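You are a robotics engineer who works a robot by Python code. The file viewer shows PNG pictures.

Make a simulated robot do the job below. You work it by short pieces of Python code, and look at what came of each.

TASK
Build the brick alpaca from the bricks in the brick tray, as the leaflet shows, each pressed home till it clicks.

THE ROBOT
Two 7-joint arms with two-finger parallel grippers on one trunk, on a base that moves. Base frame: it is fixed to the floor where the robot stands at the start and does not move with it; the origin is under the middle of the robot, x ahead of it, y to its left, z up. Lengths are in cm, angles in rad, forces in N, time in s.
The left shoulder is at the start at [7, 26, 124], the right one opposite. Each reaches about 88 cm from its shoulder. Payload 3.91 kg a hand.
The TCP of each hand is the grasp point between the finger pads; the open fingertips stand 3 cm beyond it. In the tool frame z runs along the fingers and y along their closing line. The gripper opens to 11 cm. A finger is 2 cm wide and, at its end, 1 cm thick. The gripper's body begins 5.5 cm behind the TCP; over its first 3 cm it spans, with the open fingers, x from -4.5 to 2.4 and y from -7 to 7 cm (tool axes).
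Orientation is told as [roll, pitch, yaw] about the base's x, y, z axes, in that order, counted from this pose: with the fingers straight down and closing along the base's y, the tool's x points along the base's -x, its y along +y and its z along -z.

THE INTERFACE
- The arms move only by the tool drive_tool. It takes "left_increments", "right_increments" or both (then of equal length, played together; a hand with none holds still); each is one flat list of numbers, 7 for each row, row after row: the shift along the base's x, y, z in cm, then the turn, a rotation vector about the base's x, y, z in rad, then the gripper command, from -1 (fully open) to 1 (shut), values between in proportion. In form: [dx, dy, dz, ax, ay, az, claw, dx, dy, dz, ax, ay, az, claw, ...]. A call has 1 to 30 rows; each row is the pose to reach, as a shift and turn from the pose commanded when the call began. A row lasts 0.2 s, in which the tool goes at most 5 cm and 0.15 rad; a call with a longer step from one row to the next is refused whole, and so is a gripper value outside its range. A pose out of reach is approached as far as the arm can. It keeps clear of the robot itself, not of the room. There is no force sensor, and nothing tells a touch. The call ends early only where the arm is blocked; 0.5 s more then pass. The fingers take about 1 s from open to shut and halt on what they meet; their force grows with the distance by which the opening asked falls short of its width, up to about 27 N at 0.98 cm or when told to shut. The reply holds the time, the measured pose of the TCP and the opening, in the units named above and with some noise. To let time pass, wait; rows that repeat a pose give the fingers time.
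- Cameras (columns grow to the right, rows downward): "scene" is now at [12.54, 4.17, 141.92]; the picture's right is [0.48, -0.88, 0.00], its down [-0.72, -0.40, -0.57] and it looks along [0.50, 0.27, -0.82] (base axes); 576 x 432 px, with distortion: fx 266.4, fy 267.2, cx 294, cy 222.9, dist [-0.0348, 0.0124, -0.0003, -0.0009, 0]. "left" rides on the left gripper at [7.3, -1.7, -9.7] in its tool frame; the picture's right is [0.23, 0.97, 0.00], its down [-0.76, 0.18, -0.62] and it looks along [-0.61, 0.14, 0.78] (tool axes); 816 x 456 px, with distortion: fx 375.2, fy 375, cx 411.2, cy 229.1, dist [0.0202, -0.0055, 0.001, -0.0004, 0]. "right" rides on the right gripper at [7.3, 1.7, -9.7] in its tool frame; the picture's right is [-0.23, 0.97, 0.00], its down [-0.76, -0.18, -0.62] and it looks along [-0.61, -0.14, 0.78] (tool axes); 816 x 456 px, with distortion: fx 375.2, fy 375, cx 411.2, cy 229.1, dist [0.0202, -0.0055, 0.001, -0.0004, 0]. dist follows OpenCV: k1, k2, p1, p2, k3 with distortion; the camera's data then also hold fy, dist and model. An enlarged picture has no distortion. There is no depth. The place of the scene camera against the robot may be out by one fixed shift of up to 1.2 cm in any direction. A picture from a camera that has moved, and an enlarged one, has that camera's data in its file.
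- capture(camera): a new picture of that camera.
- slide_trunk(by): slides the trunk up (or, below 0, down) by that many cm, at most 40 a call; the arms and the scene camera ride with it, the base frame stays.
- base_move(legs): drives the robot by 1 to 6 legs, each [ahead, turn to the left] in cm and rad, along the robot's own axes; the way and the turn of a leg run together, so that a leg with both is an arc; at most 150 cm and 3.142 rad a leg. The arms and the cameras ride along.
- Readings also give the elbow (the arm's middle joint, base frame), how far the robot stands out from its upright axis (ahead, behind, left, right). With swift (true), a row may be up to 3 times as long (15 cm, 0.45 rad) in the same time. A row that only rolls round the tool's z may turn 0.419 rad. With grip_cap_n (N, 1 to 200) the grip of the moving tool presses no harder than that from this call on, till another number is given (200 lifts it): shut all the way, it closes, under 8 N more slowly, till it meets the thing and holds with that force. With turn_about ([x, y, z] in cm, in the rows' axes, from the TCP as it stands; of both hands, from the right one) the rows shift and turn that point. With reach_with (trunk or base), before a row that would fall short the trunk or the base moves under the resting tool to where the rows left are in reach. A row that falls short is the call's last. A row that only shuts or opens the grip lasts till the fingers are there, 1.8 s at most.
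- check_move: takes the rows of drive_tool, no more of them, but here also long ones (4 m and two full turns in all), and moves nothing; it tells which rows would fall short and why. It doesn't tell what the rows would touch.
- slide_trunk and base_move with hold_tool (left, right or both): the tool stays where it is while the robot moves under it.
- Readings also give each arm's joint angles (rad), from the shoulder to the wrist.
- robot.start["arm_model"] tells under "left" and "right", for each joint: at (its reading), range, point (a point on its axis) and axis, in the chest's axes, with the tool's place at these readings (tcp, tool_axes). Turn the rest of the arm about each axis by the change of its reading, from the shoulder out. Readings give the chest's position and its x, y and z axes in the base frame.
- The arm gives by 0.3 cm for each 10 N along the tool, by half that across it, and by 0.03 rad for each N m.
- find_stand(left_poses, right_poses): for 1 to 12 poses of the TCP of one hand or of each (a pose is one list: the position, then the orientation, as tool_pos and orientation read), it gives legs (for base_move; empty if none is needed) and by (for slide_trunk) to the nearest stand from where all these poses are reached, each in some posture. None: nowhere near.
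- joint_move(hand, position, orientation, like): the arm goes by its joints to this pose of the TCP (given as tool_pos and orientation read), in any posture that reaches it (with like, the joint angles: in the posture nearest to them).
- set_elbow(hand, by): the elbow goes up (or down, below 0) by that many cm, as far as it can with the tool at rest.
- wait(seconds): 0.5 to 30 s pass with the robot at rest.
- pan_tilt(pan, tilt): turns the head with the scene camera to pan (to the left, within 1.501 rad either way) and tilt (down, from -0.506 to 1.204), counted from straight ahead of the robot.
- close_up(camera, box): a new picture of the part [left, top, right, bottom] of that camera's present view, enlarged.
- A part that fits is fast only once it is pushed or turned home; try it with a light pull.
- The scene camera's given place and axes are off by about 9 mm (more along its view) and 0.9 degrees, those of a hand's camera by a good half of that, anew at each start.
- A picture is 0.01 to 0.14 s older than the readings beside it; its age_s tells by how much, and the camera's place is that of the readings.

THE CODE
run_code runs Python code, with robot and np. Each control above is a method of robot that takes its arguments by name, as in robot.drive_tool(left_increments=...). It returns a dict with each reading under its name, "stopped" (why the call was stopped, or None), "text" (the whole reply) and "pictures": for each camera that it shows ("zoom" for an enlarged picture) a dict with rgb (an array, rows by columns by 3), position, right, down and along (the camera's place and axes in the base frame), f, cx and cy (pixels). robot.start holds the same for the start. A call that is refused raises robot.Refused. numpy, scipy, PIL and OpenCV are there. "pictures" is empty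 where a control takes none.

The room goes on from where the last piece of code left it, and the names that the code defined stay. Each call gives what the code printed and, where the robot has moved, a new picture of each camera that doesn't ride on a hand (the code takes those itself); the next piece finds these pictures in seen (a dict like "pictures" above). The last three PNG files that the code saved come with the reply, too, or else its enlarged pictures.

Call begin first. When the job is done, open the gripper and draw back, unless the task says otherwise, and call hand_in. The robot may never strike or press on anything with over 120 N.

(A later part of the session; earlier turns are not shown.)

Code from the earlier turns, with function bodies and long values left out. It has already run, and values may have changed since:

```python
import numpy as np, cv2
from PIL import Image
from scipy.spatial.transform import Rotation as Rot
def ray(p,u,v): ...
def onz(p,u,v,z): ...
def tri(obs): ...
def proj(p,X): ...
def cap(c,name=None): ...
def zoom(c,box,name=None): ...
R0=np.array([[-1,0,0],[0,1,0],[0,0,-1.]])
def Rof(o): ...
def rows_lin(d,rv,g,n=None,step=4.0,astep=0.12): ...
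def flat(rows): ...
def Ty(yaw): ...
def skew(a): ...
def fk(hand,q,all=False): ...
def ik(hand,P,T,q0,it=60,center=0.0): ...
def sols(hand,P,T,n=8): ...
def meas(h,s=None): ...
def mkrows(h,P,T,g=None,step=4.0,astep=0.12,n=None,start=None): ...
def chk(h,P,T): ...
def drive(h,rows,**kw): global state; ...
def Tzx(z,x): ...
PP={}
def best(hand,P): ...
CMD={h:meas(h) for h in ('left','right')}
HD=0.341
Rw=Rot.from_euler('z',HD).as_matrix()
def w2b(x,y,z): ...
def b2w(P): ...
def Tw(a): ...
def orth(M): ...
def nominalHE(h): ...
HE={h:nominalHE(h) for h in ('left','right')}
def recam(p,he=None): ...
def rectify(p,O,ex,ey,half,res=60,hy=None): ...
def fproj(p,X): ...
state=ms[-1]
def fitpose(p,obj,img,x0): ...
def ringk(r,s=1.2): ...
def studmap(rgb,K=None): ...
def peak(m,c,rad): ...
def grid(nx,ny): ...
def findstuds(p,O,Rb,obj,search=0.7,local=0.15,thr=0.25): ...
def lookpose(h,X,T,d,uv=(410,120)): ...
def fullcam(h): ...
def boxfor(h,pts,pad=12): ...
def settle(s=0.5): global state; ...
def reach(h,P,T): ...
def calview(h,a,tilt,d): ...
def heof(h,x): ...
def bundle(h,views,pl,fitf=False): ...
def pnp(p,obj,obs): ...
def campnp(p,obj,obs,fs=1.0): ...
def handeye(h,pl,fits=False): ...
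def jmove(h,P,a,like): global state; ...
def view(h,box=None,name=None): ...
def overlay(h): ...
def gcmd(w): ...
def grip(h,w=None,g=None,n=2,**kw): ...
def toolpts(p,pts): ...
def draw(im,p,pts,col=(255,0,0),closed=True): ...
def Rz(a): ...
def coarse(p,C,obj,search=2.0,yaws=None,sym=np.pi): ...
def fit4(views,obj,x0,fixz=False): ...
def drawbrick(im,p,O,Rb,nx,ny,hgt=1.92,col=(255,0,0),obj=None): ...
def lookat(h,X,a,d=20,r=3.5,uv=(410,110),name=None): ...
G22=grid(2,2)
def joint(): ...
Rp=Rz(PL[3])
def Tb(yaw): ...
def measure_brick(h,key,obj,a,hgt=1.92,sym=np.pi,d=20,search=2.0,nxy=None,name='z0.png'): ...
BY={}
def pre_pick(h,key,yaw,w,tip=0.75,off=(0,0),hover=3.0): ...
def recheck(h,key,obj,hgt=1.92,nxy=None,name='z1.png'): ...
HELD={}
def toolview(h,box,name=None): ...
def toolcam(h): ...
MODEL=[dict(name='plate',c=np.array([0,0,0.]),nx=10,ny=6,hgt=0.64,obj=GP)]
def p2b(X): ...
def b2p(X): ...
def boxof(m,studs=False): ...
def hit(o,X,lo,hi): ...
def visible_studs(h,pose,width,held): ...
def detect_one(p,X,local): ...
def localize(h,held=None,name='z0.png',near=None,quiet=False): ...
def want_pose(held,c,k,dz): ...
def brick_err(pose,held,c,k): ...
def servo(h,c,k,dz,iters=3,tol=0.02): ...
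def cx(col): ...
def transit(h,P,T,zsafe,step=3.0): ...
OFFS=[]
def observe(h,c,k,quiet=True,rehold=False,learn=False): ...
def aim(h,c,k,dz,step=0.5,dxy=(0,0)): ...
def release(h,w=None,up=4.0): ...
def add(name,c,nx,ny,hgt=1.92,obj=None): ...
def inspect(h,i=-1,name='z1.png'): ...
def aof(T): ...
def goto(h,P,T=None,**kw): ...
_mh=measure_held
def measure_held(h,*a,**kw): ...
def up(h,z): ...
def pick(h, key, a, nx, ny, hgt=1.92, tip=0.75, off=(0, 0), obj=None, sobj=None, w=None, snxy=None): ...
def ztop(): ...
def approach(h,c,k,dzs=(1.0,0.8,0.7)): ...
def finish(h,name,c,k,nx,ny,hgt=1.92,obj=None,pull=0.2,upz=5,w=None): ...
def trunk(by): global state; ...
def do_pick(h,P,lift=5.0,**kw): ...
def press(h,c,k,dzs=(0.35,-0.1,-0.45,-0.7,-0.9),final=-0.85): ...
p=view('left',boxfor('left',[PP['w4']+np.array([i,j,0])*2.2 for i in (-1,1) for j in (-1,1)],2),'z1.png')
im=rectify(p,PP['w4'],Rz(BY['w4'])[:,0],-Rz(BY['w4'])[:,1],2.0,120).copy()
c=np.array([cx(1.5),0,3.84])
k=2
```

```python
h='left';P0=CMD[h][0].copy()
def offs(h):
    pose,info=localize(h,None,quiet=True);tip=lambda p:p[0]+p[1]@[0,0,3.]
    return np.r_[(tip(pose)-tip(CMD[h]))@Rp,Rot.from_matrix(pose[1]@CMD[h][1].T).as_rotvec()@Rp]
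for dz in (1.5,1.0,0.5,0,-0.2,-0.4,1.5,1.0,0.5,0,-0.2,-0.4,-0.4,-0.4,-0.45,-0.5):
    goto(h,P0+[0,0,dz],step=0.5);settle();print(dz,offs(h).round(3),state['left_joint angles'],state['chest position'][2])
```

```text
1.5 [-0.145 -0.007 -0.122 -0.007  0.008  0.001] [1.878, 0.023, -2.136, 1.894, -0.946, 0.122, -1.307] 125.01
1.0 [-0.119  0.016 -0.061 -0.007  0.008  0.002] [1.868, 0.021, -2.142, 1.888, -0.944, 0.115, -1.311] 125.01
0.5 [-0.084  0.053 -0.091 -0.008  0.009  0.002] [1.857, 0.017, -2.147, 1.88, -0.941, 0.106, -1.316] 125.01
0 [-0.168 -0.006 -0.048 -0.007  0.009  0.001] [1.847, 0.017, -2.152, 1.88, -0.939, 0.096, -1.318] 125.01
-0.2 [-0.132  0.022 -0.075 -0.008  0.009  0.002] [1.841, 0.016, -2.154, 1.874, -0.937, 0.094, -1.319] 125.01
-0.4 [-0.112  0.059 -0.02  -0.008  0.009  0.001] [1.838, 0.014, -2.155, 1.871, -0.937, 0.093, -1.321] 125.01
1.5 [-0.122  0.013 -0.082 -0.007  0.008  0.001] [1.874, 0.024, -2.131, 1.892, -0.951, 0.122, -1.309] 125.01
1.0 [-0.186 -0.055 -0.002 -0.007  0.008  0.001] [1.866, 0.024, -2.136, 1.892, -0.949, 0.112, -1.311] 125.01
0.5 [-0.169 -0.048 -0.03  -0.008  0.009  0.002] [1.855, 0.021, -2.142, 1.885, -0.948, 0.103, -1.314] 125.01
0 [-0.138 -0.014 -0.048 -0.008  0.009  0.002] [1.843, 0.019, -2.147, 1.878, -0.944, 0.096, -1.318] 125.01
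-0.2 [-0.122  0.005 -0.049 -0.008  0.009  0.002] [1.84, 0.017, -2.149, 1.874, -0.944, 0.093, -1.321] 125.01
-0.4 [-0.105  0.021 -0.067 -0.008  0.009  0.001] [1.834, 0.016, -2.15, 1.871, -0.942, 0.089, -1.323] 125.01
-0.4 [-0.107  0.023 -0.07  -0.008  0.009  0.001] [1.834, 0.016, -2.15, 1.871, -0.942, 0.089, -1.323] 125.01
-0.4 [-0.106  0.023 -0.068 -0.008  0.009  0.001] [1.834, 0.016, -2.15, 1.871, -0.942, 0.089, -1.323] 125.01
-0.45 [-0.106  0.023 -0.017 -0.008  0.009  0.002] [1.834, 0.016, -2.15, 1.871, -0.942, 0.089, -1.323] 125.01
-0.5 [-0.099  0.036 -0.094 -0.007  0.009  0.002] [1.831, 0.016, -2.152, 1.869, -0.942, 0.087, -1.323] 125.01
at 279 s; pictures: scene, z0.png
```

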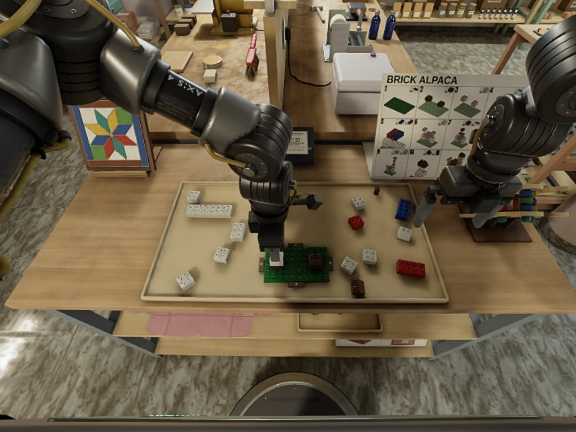

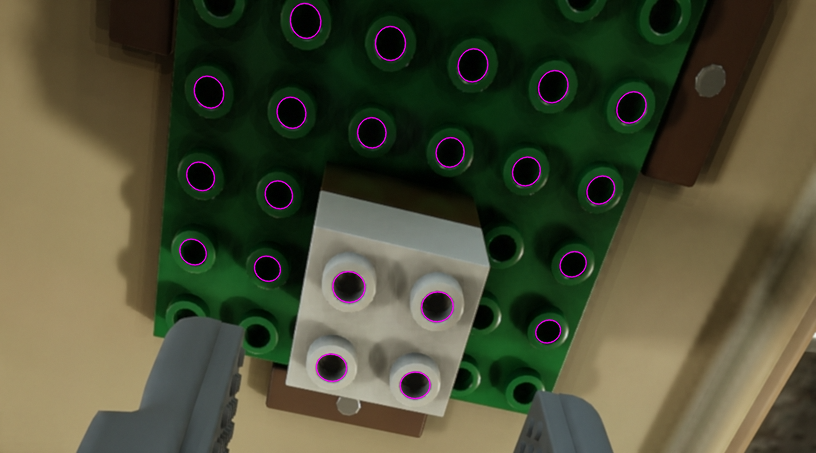

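```python
MODEL[-1]['c'][:2]+=[-0.038,-0.017];MODEL[-2]['c'][:2]+=[0.017,0.005]
def park(h):
    up(h,max(100,ztop()+9));s=1 if h=='left' else -1
    goto(h,w2b(46,30*s,max(103,CMD[h][0][2])),Tw(3.14))
park('left')
def topview(h,name='z2.png',c=None,half=(16,12),z=84.85,res=30):
    p=view(h);im=rectify(p,np.r_[c[:2],z],-Rw[:,1],-Rw[:,0],half[0],res,half[1]);Image.fromarray(im).save(name);return p
goto('right',w2b(50,-17,101),Tw(3.14));settle()
p=cap('right','r.png')
x=measure_brick('right','w5',G22,3.14,sym=np.pi/2,nxy=(2,2))
p=cap('right','z1.png')
```

```text
w5 score 0.56 4 free [44.6033 11.6769 84.8953  1.303 ] 0.04 fixz [44.5869 11.675  84.8501  1.303 ] 0.1 W [ 43.8174 -13.6126] a 0.962
at 287 s; pictures: scene, r.png, z0.png, z1.png
```

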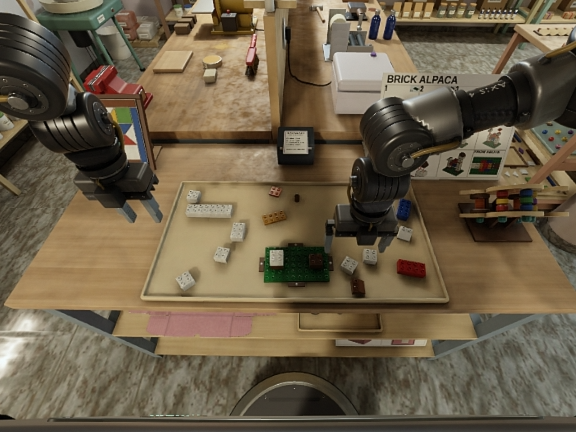

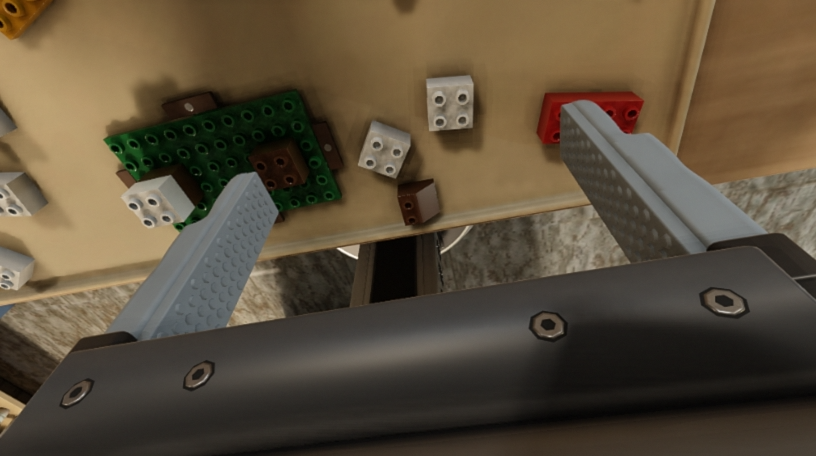

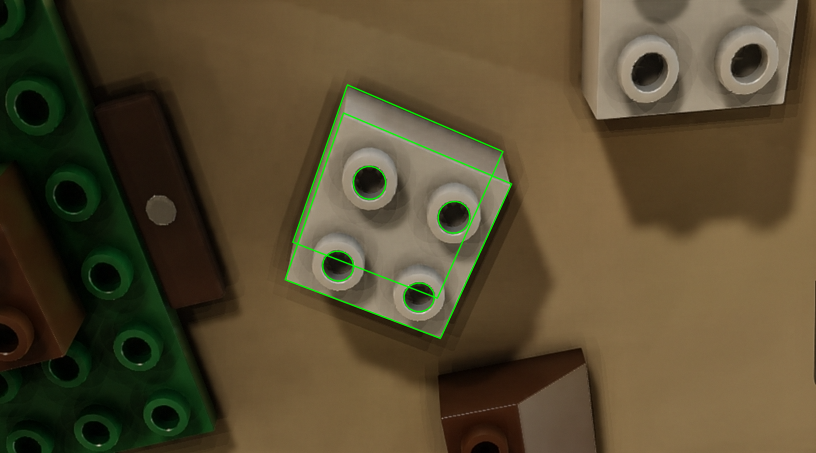

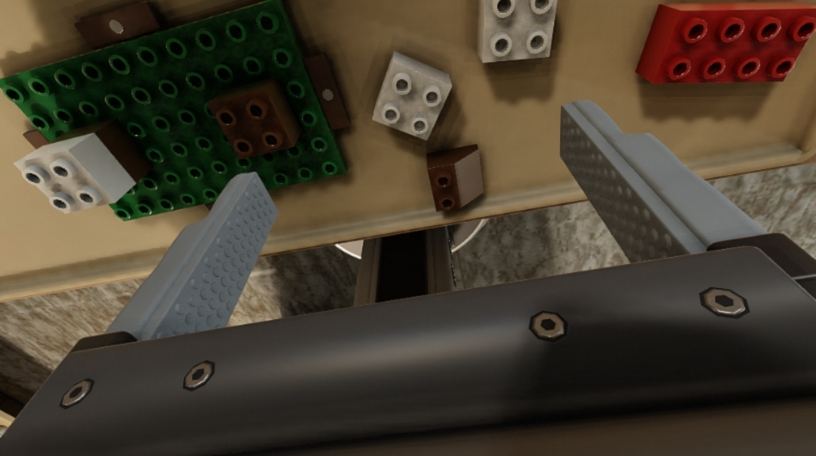

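```python
def approach(h,c,k,dzs=(1.3,1.05,0.85,0.65),tol=0.045,low=0.36):
    Pw,Tw_=want_pose(HELD[h],c,k,1.8)
    if not transit(h,Pw,Tw_,max(ztop()+3.75+2.5,91)): return False
    OFFS.clear();observe(h,c,k,learn=True,quiet=False)
    for i,dz in enumerate(dzs):
        aim(h,c,k,dz);e,er,g,hh=observe(h,c,k,learn=True)
        if i==0: OFFS.pop(0)
    for t in range(5):
        aim(h,c,k,low,step=0.3);print('low',end='');e,er,g,hh=observe(h,c,k)
        if np.abs(e[:2]).max()<tol and abs(er[2])<0.008: return True
        aim(h,c,k,0.7+0.07*t);observe(h,c,k,learn=True)
    return False
def press(h,c,k,dzs=(-0.1,-0.45,-0.7,-0.9),final=-0.85):
    for dz in dzs:
        aim(h,c,k,dz,step=0.3);print(dz,end='');e,er,g,hh=observe(h,c,k,rehold=True)
        if np.abs(e[:2]).max()>0.2 or np.abs(er).max()>0.05: print('off line');return False
        if e[2]<0.1 and dz<0:
            if dz>final: aim(h,c,k,final,step=0.3);print(final,end='');e,er,g,hh=observe(h,c,k,rehold=True)
            HELD[h]=hh;return True
    return False
c=np.array([cx(7.5)-0.015,-0.008,3.84]);k=0
if pick('right','w5',BY['w5']-HD+np.pi/2,2,2,snxy=(2,2),w=4.3):
    if approach('right',c,k) and press('right',c,k): finish('right','w5',c,k,2,2)
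```

```text
recheck 4 [-0.1137  0.0549  0.     -0.0005] 0.17
width 3.06 [-0.1    -0.1625 -0.0901]
held 4 O [-0.0476  0.0322  1.4141] rot [ 0.0082 -0.0129  0.0045] free tilt [ 0.0112 -0.0174] res 0.23 w 3.06
loc 15 / 15 dx [-0.06   0.055 -0.024  0.003 -0.001  0.004] rms 0.24 {}
  err [-0.038 -0.1    1.905] [-0.001  0.003  0.003] give [0. 0. 0.] slip [0. 0. 0.] n 15 w 3.06
  err [ 0.044 -0.051  1.258] [-0.001  0.003  0.002] give [ 0.024 -0.025 -0.021] slip [0. 0. 0.] n 14 w 3.06
  err [ 0.008 -0.016  1.024] [-0.001  0.003  0.002] give [ 0.006 -0.007 -0.013] slip [0. 0. 0.] n 14 w 3.06
  err [-0.004  0.005  0.857] [-0.001  0.004  0.002] give [0.001 0.004 0.005] slip [0. 0. 0.] n 15 w 3.06
  err [-0.025  0.012  0.638] [-0.001 -0.004 -0.007] give [-0.024  0.01  -0.009] slip [0. 0. 0.] n 16 w 3.06
low  err [ 0.012 -0.006  0.38 ] [-0.001 -0.005 -0.004] give [ 0.005 -0.004  0.02 ] slip [0. 0. 0.] n 16 w 3.06
-0.1  err [ 0.038 -0.004  0.262] [ 0.    -0.008 -0.001] give [ 0.005 -0.006  0.38 ] slip [-0.026  0.001  0.018] n 16 w 3.06
-0.45  err [ 0.039 -0.001 -0.012] [ 0.    -0.007 -0.   ] give [ 0.011 -0.004  0.45 ] slip [-0.024  0.002  0.012] n 16 w 3.06
-0.85  err [ 0.045 -0.002 -0.021] [ 0.002 -0.002  0.002] give [ 0.022 -0.01   0.84 ] slip [-0.025  0.004  0.011] n 16 w 3.06
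pull  err [ 0.036  0.002 -0.007] [ 0.001 -0.003  0.004] give [ 0.038 -0.003 -0.217] slip [ 0.006  0.003 -0.01 ] n 16 w 3.06
loc 16 / 16 dx [ 0.006  0.062 -0.197  0.002  0.     0.007] rms 0.22 {}
inspect w5 4 free [0.024 0.014 0.013] 0.0005 res 0.06 fixz [0.029 0.013]
at 317 s; pictures: scene, z0.png, z1.png
```

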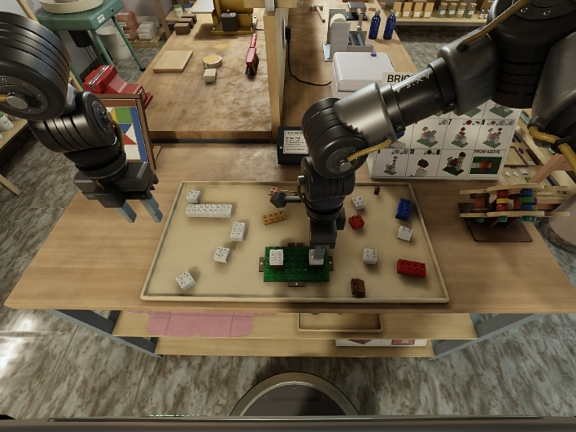

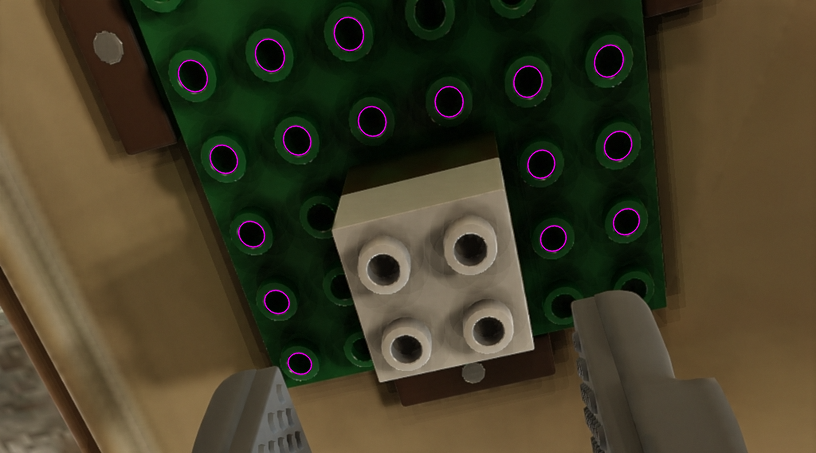

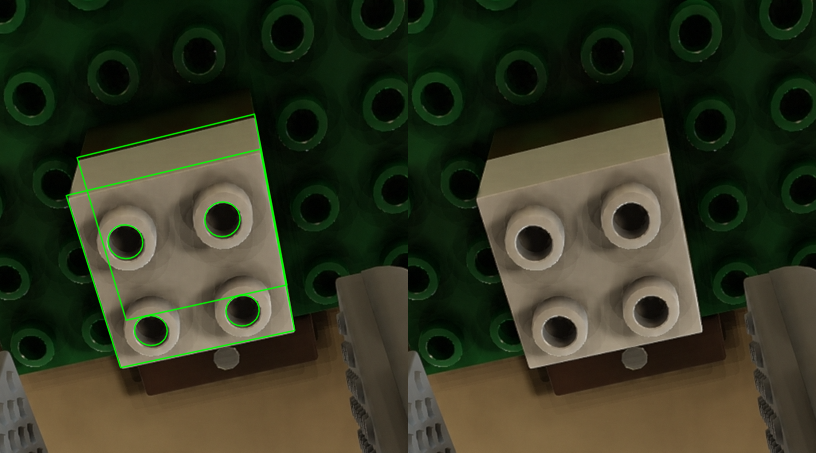

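```python
MODEL[-1]['c'][:2]=[cx(7.5),0]
up('right',97)
GS=np.array([[-0.8,-0.8,0],[-0.8,0.8,0]])  # slope: studs at -x, slope falls toward +x
C=np.r_[PP['bs'][:2],84.85]
p=lookat('right',C,1.9,d=20,r=5,name='z0.png')
Image.fromarray(rectify(p,np.r_[C[:2],84.85],-Rw[:,1],-Rw[:,0],6,50,5)).save('z1.png')
p2=lookat('right',C,3.14,d=20,r=5,name='z2.png')
print(b2w(C))
```

```text
[ 37.8386 -14.8565  84.85  ]
at 328 s; pictures: scene, z0.png, z1.png, z2.png
```

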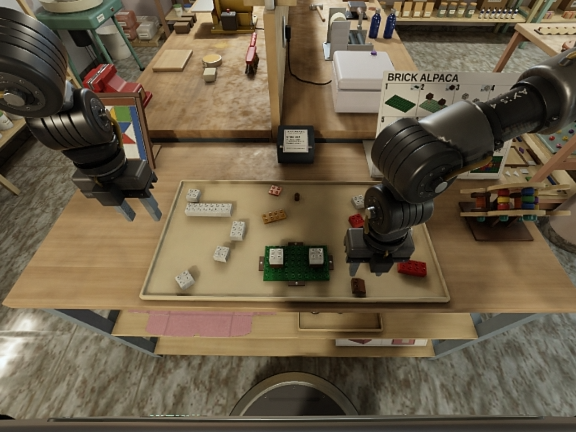

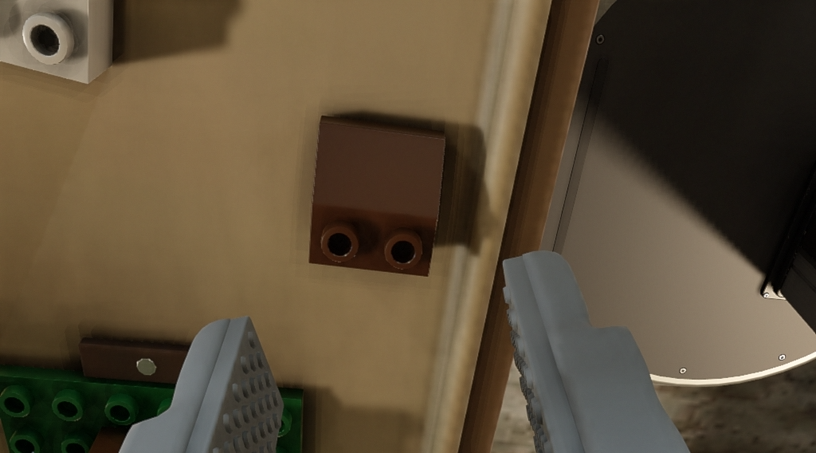

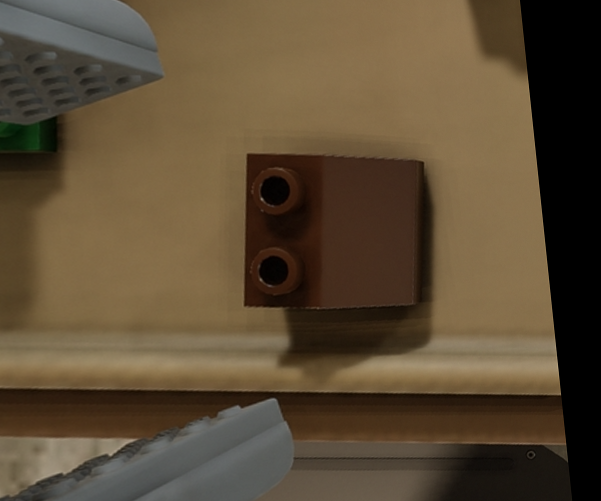

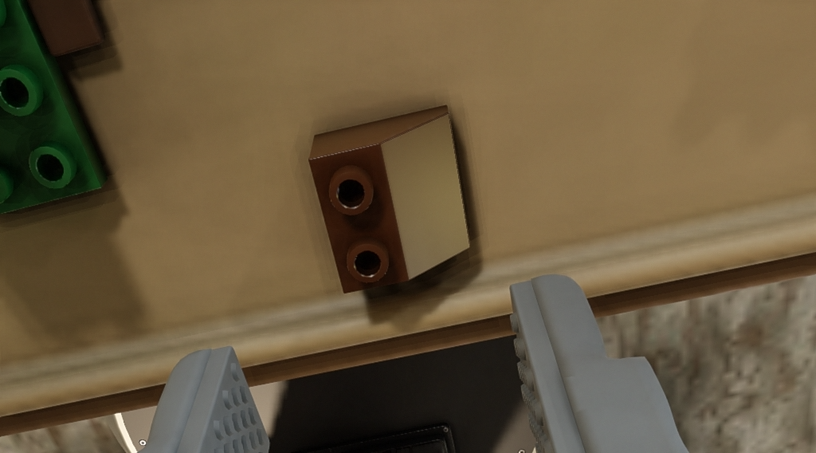

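```python
for nm,a,b in (('outer',[(546,30),(458,450)],[(20,411),(800,257)]),('inner top',[(525,30),(440,450)],[(20,392),(800,228)]),('inner foot',[(494,30),(425,450)],[(20,365),(800,195)])):
    for z in (82.5,83,83.5,84):
        print(nm,z,[b2w(onz(p,*uv,z))[0].round(2) for uv in a],[b2w(onz(p2,*uv,z))[0].round(2) for uv in b])
print(b2w(p['position']),b2w(p2['position']))
x,s=coarse(p2,C,GS,search=1.5,yaws=HD-np.pi/2+np.arange(-.4,.4,.02));p2['obs']=findstuds(p2,x[:3],Rz(x[3]),GS,search=0.2);p['obs']=findstuds(p,x[:3],Rz(x[3]),GS,search=0.3)
x,e=fit4([p,p2],GS,x,True);x[2]=84.85;print(b2w(x[:3]),x[3]-HD,e);PP['bs']=x[:3].copy();BY['bs']=x[3]
```

```text
outer 82.5 [np.float64(34.49), np.float64(34.66)] [np.float64(34.5), np.float64(34.13)]
outer 83 [np.float64(34.59), np.float64(34.75)] [np.float64(34.74), np.float64(34.38)]
outer 83.5 [np.float64(34.68), np.float64(34.84)] [np.float64(34.99), np.float64(34.63)]
outer 84 [np.float64(34.77), np.float64(34.93)] [np.float64(35.23), np.float64(34.88)]
inner top 82.5 [np.float64(34.99), np.float64(35.27)] [np.float64(35.08), np.float64(34.91)]
inner top 83 [np.float64(35.07), np.float64(35.35)] [np.float64(35.31), np.float64(35.14)]
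inner top 83.5 [np.float64(35.16), np.float64(35.42)] [np.float64(35.53), np.float64(35.37)]
inner top 84 [np.float64(35.24), np.float64(35.5)] [np.float64(35.76), np.float64(35.61)]
inner foot 82.5 [np.float64(35.73), np.float64(35.78)] [np.float64(35.86), np.float64(35.76)]
inner foot 83 [np.float64(35.79), np.float64(35.84)] [np.float64(36.07), np.float64(35.97)]
inner foot 83.5 [np.float64(35.86), np.float64(35.91)] [np.float64(36.28), np.float64(36.19)]
inner foot 84 [np.float64(35.92), np.float64(35.97)] [np.float64(36.49), np.float64(36.4)]
[ 38.4476 -22.0861 103.5632] [ 44.7376 -16.4838 103.6486]
[ 38.2181 -15.1316  84.85  ] -1.590674183469667 0.18616794083214672
at 328 s; pictures: none, as the robot has not moved
```

```python
park('right')
G82=grid(8,2)
goto('left',w2b(58,24,100),Tw(3.14))
x=measure_brick('left','w28',G82,3.14,sym=np.pi,d=23,nxy=(8,2),search=1.5);cap('left','l.png')
```

```text
w28 score 0.54 16 free [48.2551 53.0552 84.8616  1.8862] 0.03 fixz [48.2517 53.0533 84.8501  1.8862] 0.05 W [61.1093 24.1575] a 1.545
at 333 s; pictures: scene, z0.png, l.png
```

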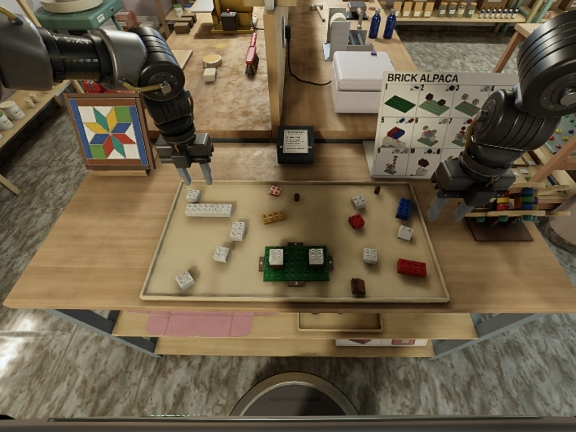

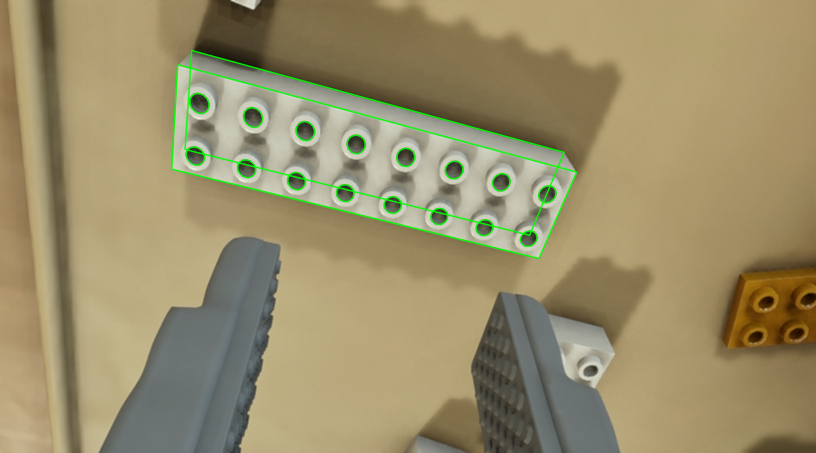

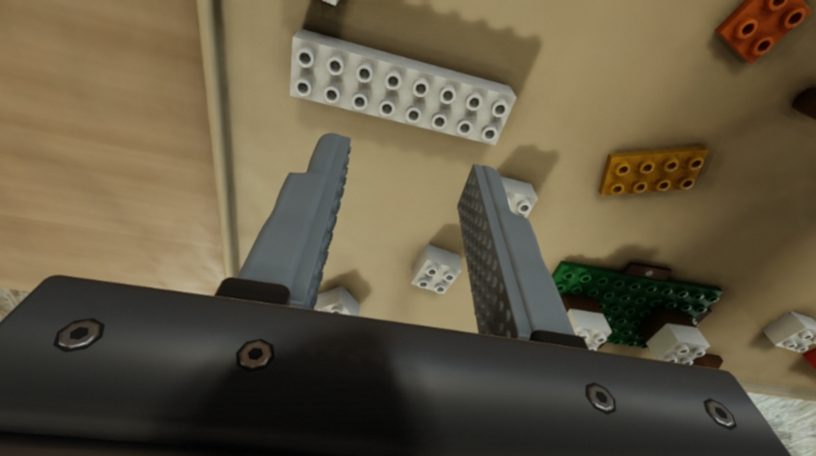

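```python
def measure_held(h,*a,**kw):
    r=_mh(h,*a,**kw)
    if r is None: return None
    r['O']=r['O']+0.004*(HE[h][0]-r['O'])*(0.5 if r['n']>=6 else 1)
    rv=Rot.from_matrix(R0.T@r['R']).as_rotvec();r['rv']=rv
    r['R']=R0@Rot.from_rotvec([(0.8 if r['ny']>=4 else 0.2)*rv[0],(0.8 if r['nx']>=4 else 0.3)*rv[1],rv[2]]).as_matrix();return r
c=np.array([0,0,5.76]);k=2
if pick('left','w28',BY['w28']-HD,8,2,snxy=(8,2),w=4.6):
    print(approach('left',c,k,low=0.4))
```

```text
recheck 14 [ 0.0201  0.1509  0.     -0.0005] 0.11
width 3.07 [ 0.0883  0.0813 -0.0301]
held 13 O [0.1231 0.0141 1.3211] rot [-0.0067  0.0024 -0.0013] free tilt [-0.0085  0.0024] res 0.18 w 3.07
loc 8 / 8 dx [-0.152 -0.051 -0.03  -0.001 -0.001  0.005] rms 0.21 {}
  err [-0.095 -0.119  1.8  ] [-0.007 -0.002  0.007] give [0. 0. 0.] slip [0. 0. 0.] n 8 w 3.07
  err [0.006 0.042 1.296] [ 0.002 -0.003 -0.002] give [ 0.001  0.02  -0.002] slip [0. 0. 0.] n 7 w 3.07
  err [-0.017  0.016  1.024] [ 0.002  0.009 -0.002] give [-0.003  0.007 -0.013] slip [0. 0. 0.] n 7 w 3.07
  err [0.    0.044 0.855] [0.    0.001 0.007] give [0.001 0.028 0.003] slip [0. 0. 0.] n 12 w 3.07
  err [0.005 0.02  0.689] [ 0.002  0.    -0.003] give [0.004 0.014 0.029] slip [0. 0. 0.] n 12 w 3.07
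low  err [0.018 0.036 0.458] [ 0.001 -0.    -0.002] give [0.018 0.035 0.058] slip [0. 0. 0.] n 12 w 3.07
True
at 353 s; pictures: scene, z1.png, z0.png
```

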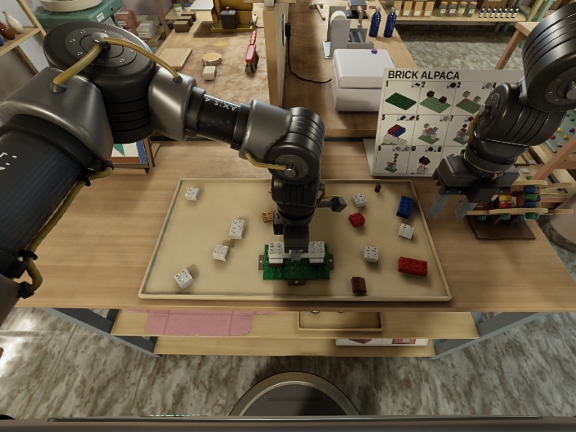

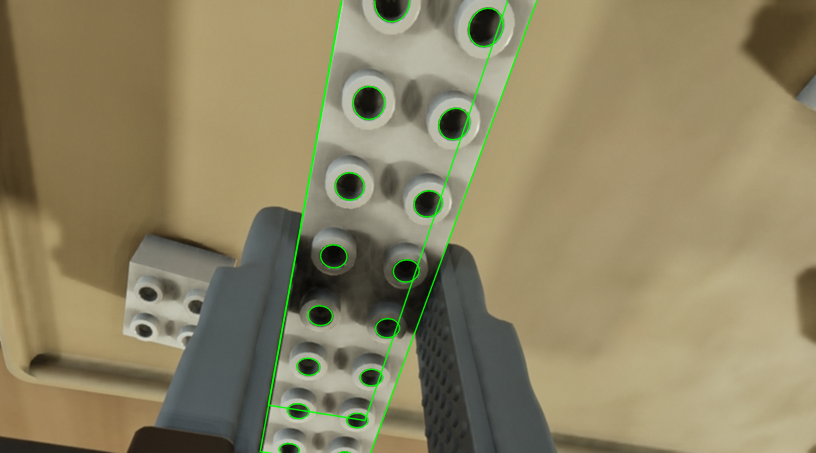

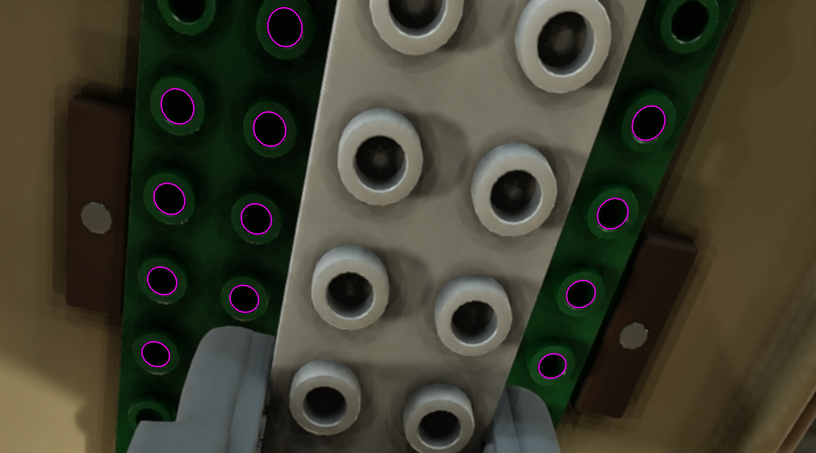

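```python
ok=press('left',c,k,dzs=(0.1,-0.3,-0.6,-0.9,-1.2),final=-1.2);print(ok)
```

```text
0.1  err [-0.005 -0.002  0.35 ] [ 0.002  0.002 -0.002] give [-0.01  -0.018  0.245] slip [ 0.007 -0.013 -0.005] n 12 w 3.07
-0.3  err [-0.006 -0.006  0.321] [ 0.003  0.002 -0.002] give [-0.011 -0.023  0.615] slip [ 0.007 -0.013 -0.006] n 12 w 3.07
-0.6  err [-0.019 -0.004  0.29 ] [ 0.005 -0.001 -0.001] give [-0.028 -0.023  0.883] slip [ 0.007 -0.013 -0.006] n 11 w 3.07
-0.9  err [-0.011  0.005  0.015] [ 0.004  0.001 -0.002] give [-0.02  -0.02   0.899] slip [ 0.008 -0.018 -0.016] n 11 w 3.06
-1.2  err [-0.007  0.008  0.012] [ 0.005  0.002 -0.002] give [-0.017 -0.022  1.189] slip [ 0.009 -0.022 -0.024] n 11 w 3.06
True
at 358 s; pictures: scene, z1.png, z0.png
```

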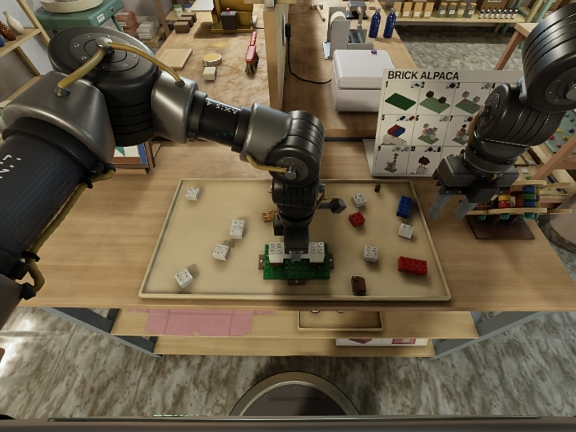

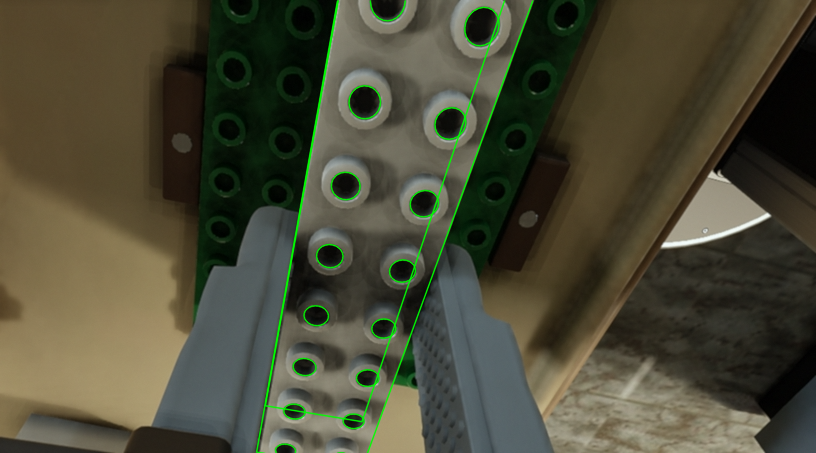

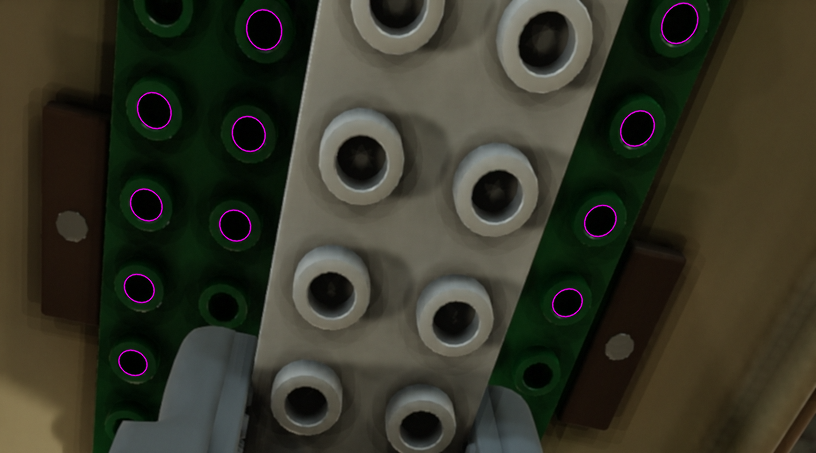

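```python
if finish('left','w28',c,k,8,2,upz=7):
    import shutil;shutil.copy('z1.png','z2.png')
    park('left')
    G24=grid(2,4)
    x=measure_brick('right','red24',G24,3.14,sym=np.pi,d=21,nxy=(2,4),search=1.5)
    Image.open('z2.png').save('z2.png')
```

```text
pull  err [0.001 0.031 0.021] [ 0.001  0.002 -0.001] give [ 0.004  0.03  -0.18 ] slip [ 0.    -0.    -0.002] n 12 w 3.06
loc 19 / 19 dx [-0.153 -0.015 -0.087 -0.     0.002  0.009] rms 0.18 {}
inspect w28 14 free [-0.016  0.029  0.007] -0.0002 res 0.06 fixz [-0.019  0.029]
red24 score 0.59 8 free [48.7541 -3.0889 84.8823  0.1232] 0.02 fixz [48.7421 -3.0906 84.8501  0.1232] 0.09 W [ 42.7953 -28.9176] a -0.218
at 370 s; pictures: scene, z1.png, z0.png, z2.png
```

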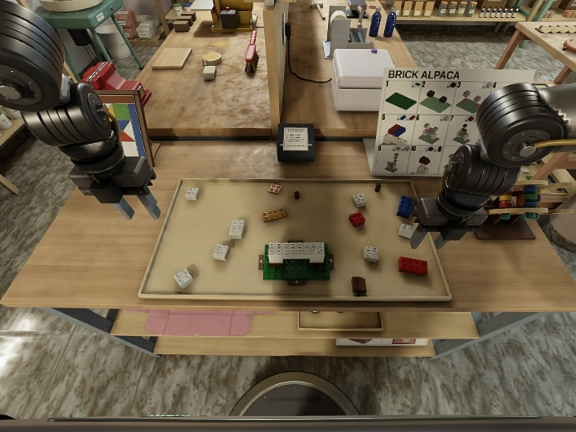

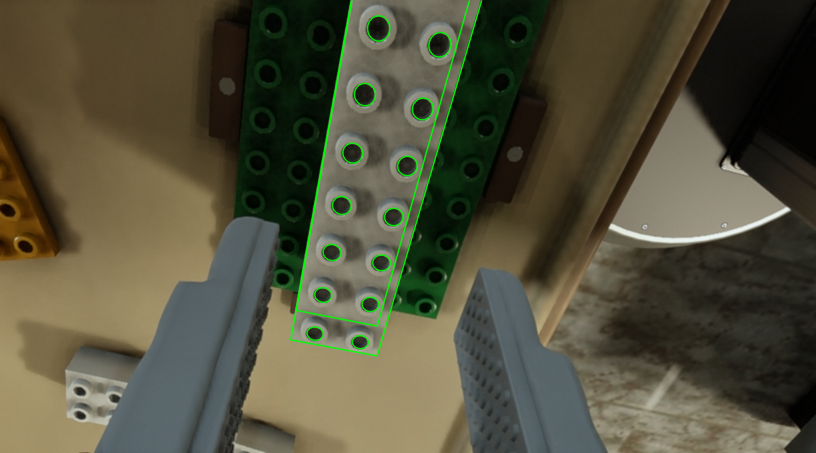

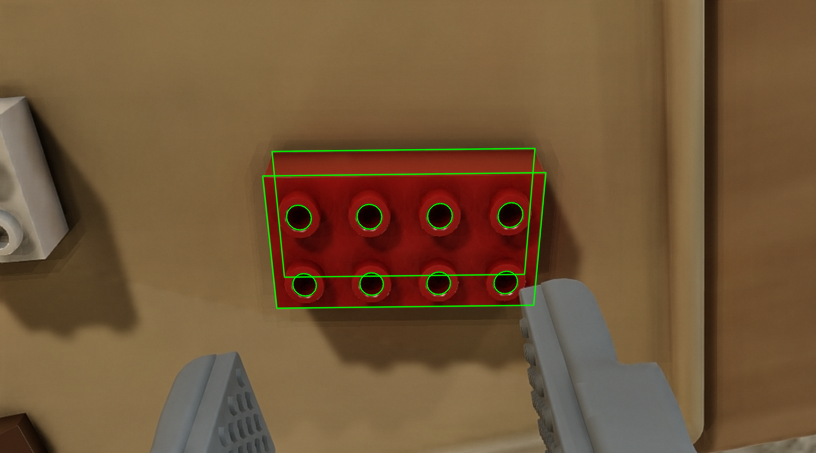

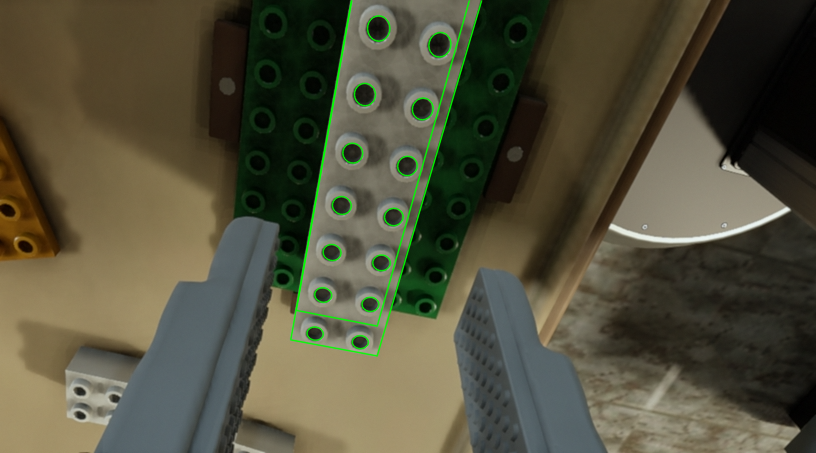

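```python
MODEL[-1]['c'][:2]=[-0.005,0.02]
c=np.array([cx(3.5)-0.02,0.02,7.68]);k=2
if pick('right','red24',BY['red24']-HD+np.pi,2,4,snxy=(2,4),w=7.8):
    if approach('right',c,k) and press('right',c,k): finish('right','red24',c,k,2,4)
```

```text
recheck 8 [ 0.0345 -0.0124  0.     -0.0003] 0.41
width 6.27 [-0.0794 -0.2632  0.1099]
held 8 O [0.0518 0.0411 1.4573] rot [ 0.0014 -0.0092  0.0025] free tilt [ 0.0015 -0.0106] res 0.21 w 6.27
loc 11 / 11 dx [-0.018  0.004  0.049  0.001 -0.     0.004] rms 0.16 {'w28': (4, [0.0, -0.0])}
  err [ 0.124 -0.136  1.893] [-0.003 -0.001  0.009] give [0. 0. 0.] slip [0. 0. 0.] n 11 w 6.27
  err [ 0.056 -0.012  1.304] [ 0.005 -0.001 -0.   ] give [ 0.027 -0.01   0.002] slip [0. 0. 0.] n 11 w 6.27
  err [-0.048  0.009  1.08 ] [-0.004 -0.001 -0.   ] give [-0.025  0.007  0.015] slip [0. 0. 0.] n 11 w 6.27
  err [ 0.002 -0.022  0.807] [-0.003 -0.001  0.   ] give [ 0.001 -0.012 -0.028] slip [0. 0. 0.] n 11 w 6.27
  err [-0.012  0.009  0.621] [-0.003 -0.001 -0.   ] give [-0.01   0.01  -0.022] slip [0. 0. 0.] n 12 w 6.27
low  err [-0.003 -0.003  0.36 ] [-0.003 -0.001  0.002] give [-0.004  0.002  0.   ] slip [0. 0. 0.] n 13 w 6.27
-0.1  err [-0.012 -0.002  0.252] [0.001 0.001 0.   ] give [-0.008 -0.006  0.369] slip [-0.005 -0.006  0.017] n 13 w 6.27
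-0.45  err [-0.012  0.001 -0.031] [0.    0.002 0.001] give [-0.008 -0.001  0.436] slip [-0.006 -0.006  0.017] n 13 w 6.27
-0.85  err [-0.013  0.002 -0.032] [0.001 0.001 0.   ] give [-0.008 -0.002  0.835] slip [-0.006 -0.007  0.018] n 13 w 6.27
pull  err [-0.009  0.001 -0.025] [0.    0.002 0.001] give [-0.007  0.001 -0.226] slip [ 0.001  0.    -0.001] n 13 w 6.27
Traceback (most recent call last):
  File "code69", line 5, in <module>
    if approach('right',c,k) and press('right',c,k): finish('right','red24',c,k,2,4)
                                                     ~~~~~~^^^^^^^^^^^^^^^^^^^^^^^^^
  File "code54", line 28, in finish
    release(h,w=w,up=upz);add(name,c,nx,ny,hgt,obj);inspect(h);return True
                                                    ~~~~~~~^^^
  File "code52", line 11, in inspect
    try: pose,info=localize(h,None,quiet=False)
                   ~~~~~~~~^^^^^^^^^^^^^^^^^^^^
  File "code49", line 51, in localize
    if not quiet: print('loc',int(k.sum()),'/',len(S),'dx',x.round(3),'rms',r.std().round(2),{MODEL[i]['name']:(int((own[k]==i).sum()),r[own[k]==i].mean(0).round(1).tolist()) for i in set(own[k]) if i>0})
                                                                                              ~~~~~^^^
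TypeError: list indices must be integers or slices, not numpy.float64
at 397 s; pictures: scene, z1.png, z0.png
```

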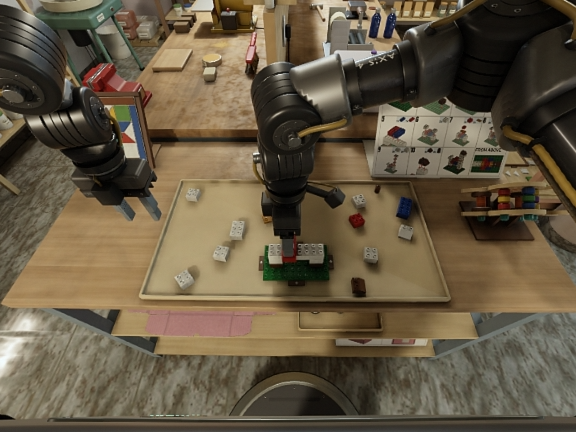

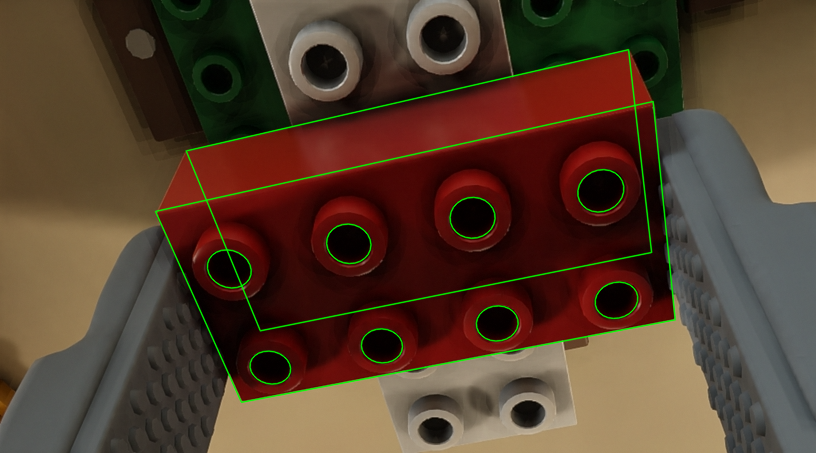

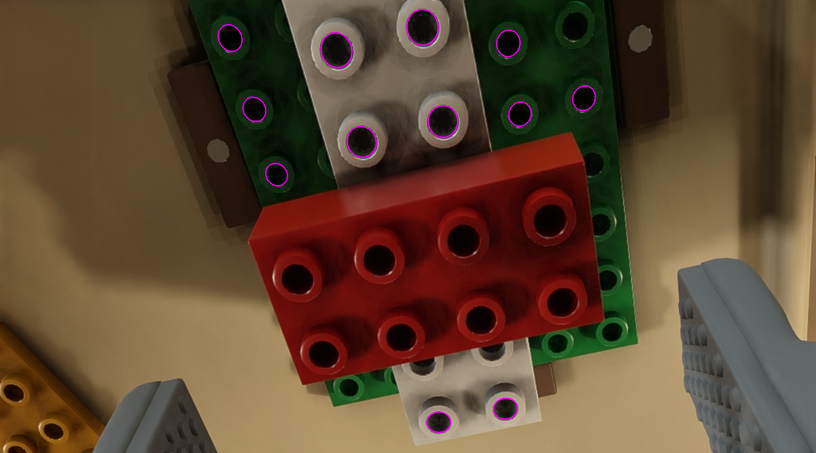

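```python
_vs=visible_studs
def visible_studs(*a):
    S,own=_vs(*a);return S,own.astype(int)
inspect('right')
up('right',100)
goto('right',w2b(60,-26,100),Tw(2.2))
x=measure_brick('right','blue',G24,1.9,sym=np.pi,d=21,nxy=(2,4),search=1.5);cap('right','r.png')
```

```text
loc 12 / 12 dx [-0.05  -0.123 -0.028  0.     0.     0.01 ] rms 0.19 {'w28': (6, [-0.0, -0.1])}
inspect red24 8 free [-0.     0.008 -0.006] 0.0004 res 0.14 fixz [0.002 0.007]
blue score 0.64 8 free [67.1586  0.769  84.7924  1.5167] 0.09 fixz [67.1651  0.7512 84.8501  1.5168] 0.18 W [ 61.4423 -31.4583] a 1.176
at 401 s; pictures: scene, z1.png, z0.png, r.png
```

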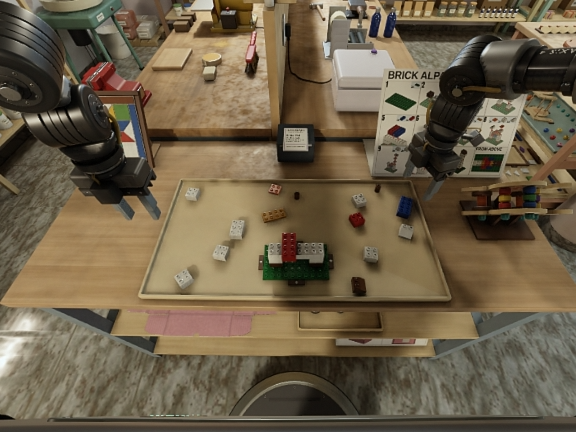

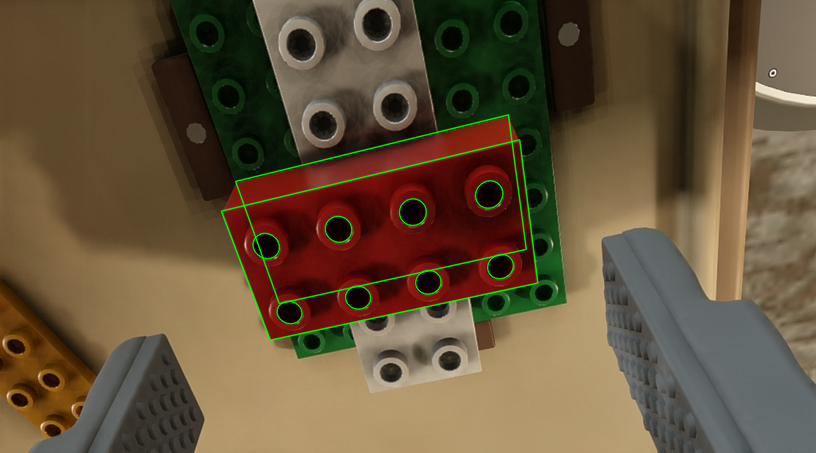

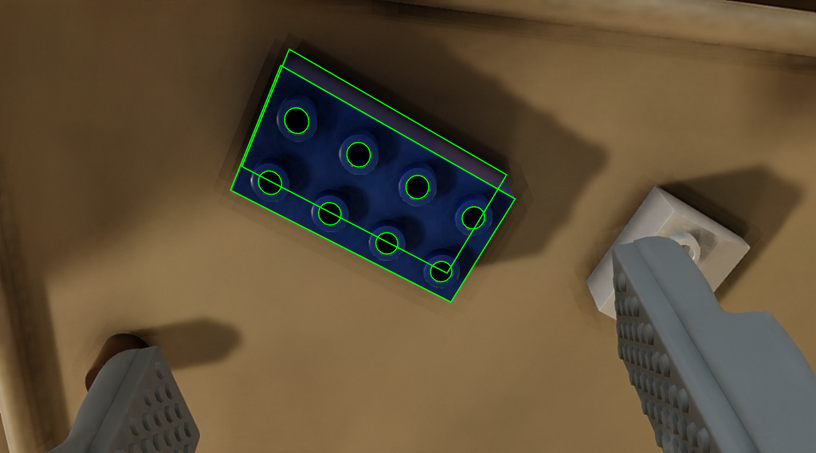

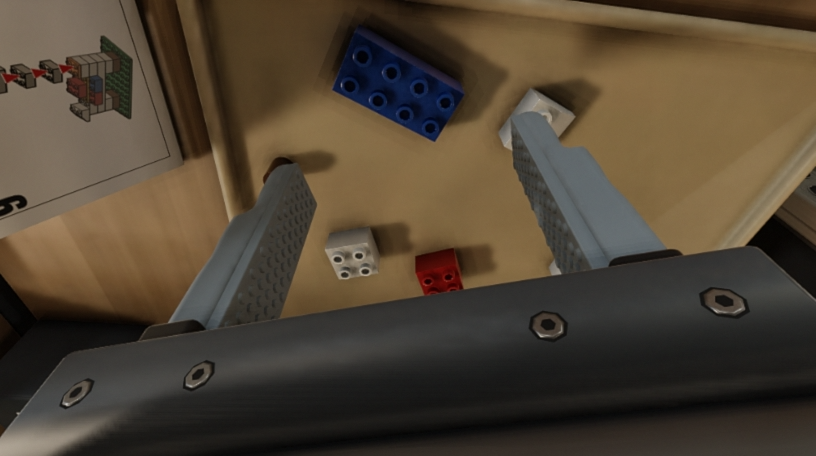

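```python
def approach(h,c,k,dzs=(1.3,1.05,0.85,0.65),tol=0.045,low=0.36,side=None,hi=1.8):
    sd=np.zeros(2) if side is None else np.array(side,float)
    if side is not None: hi=max(hi,2.7)
    Pw,Tw_=want_pose(HELD[h],np.array(c)+np.r_[sd*0.3,0],k,hi)
    if not transit(h,Pw,Tw_,max(ztop()+3.75+2.5,91)): return False
    OFFS.clear();observe(h,c,k,learn=True,quiet=False)
    for i,dz in enumerate(dzs):
        aim(h,c,k,dz,dxy=sd*(0.25,0.14,0.1,0.08)[i]);e,er,g,hh=observe(h,c,k,learn=True)
        if i==0: OFFS.pop(0)
    for t in range(5):
        aim(h,c,k,low,step=0.3);print('low',end='');e,er,g,hh=observe(h,c,k)
        if np.abs(e[:2]).max()<tol and abs(er[2])<0.008: return True
        aim(h,c,k,0.7+0.07*t,dxy=sd*0.07);observe(h,c,k,learn=True)
    return False
c=np.array([cx(5.5)+0.0,0.025,7.68]);k=0
if pick('right','blue',BY['blue']-HD+np.pi,2,4,snxy=(2,4),w=7.7):
    if approach('right',c,k,side=(1,0)) and press('right',c,k): finish('right','blue',c,k,2,4)
```

```text
recheck 8 [0.1243 0.0035 0.     0.0009] 0.19
width 6.26 [-0.0872 -0.0029  0.0599]
held 8 O [-0.0032  0.0435  1.5049] rot [-0.0016 -0.0055 -0.002 ] free tilt [-0.0017 -0.0062] res 0.28 w 6.26
loc 7 / 7 dx [-0.151 -0.075 -0.07   0.    -0.     0.008] rms 0.14 {'red24': (7, [0.0, -0.0])}
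  err [ 0.382 -0.264  2.807] [0.002 0.    0.011] give [0. 0. 0.] slip [0. 0. 0.] n 7 w 6.26
  err [ 0.237 -0.031  1.24 ] [ 0.002 -0.001  0.002] give [-0.007 -0.017 -0.03 ] slip [0. 0. 0.] n 8 w 6.26
  err [0.111 0.051 1.027] [-0.002 -0.001 -0.002] give [-0.015  0.027 -0.011] slip [0. 0. 0.] n 8 w 6.26
  err [0.094 0.076 0.871] [-0.003 -0.001 -0.002] give [-0.005  0.053  0.014] slip [0. 0. 0.] n 8 w 6.26
  err [ 0.077 -0.019  0.647] [-0.003  0.    -0.002] give [-0.002 -0.011 -0.002] slip [0. 0. 0.] n 8 w 6.26
low  err [ 0.003 -0.007  0.364] [-0.002 -0.001 -0.002] give [ 0.001 -0.005  0.004] slip [0. 0. 0.] n 10 w 6.26
-0.1  err [ 0.016 -0.016  0.275] [-0.    -0.004 -0.003] give [-0.002 -0.016  0.387] slip [-0.016 -0.002  0.012] n 10 w 6.26
-0.45  err [ 0.013 -0.015 -0.003] [ 0.001 -0.004 -0.003] give [-0.006 -0.015  0.459] slip [-0.016 -0.002  0.012] n 10 w 6.26
-0.85  err [ 0.013 -0.016 -0.015] [ 0.001 -0.004 -0.003] give [-0.006 -0.017  0.848] slip [-0.016 -0.002  0.013] n 10 w 6.26
pull  err [ 0.011 -0.013 -0.01 ] [ 0.    -0.004 -0.003] give [ 0.006 -0.014 -0.212] slip [ 0.001  0.001 -0.002] n 10 w 6.26
loc 9 / 9 dx [-0.174 -0.024 -0.064 -0.001 -0.003  0.006] rms 0.12 {'w28': (2, [0.1, 0.0]), 'red24': (7, [-0.0, 0.0])}
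inspect blue 8 free [-0.005 -0.009  0.014] -0.0022 res 0.07 fixz [ 0.    -0.011]
at 433 s; pictures: scene, z0.png, z1.png
```

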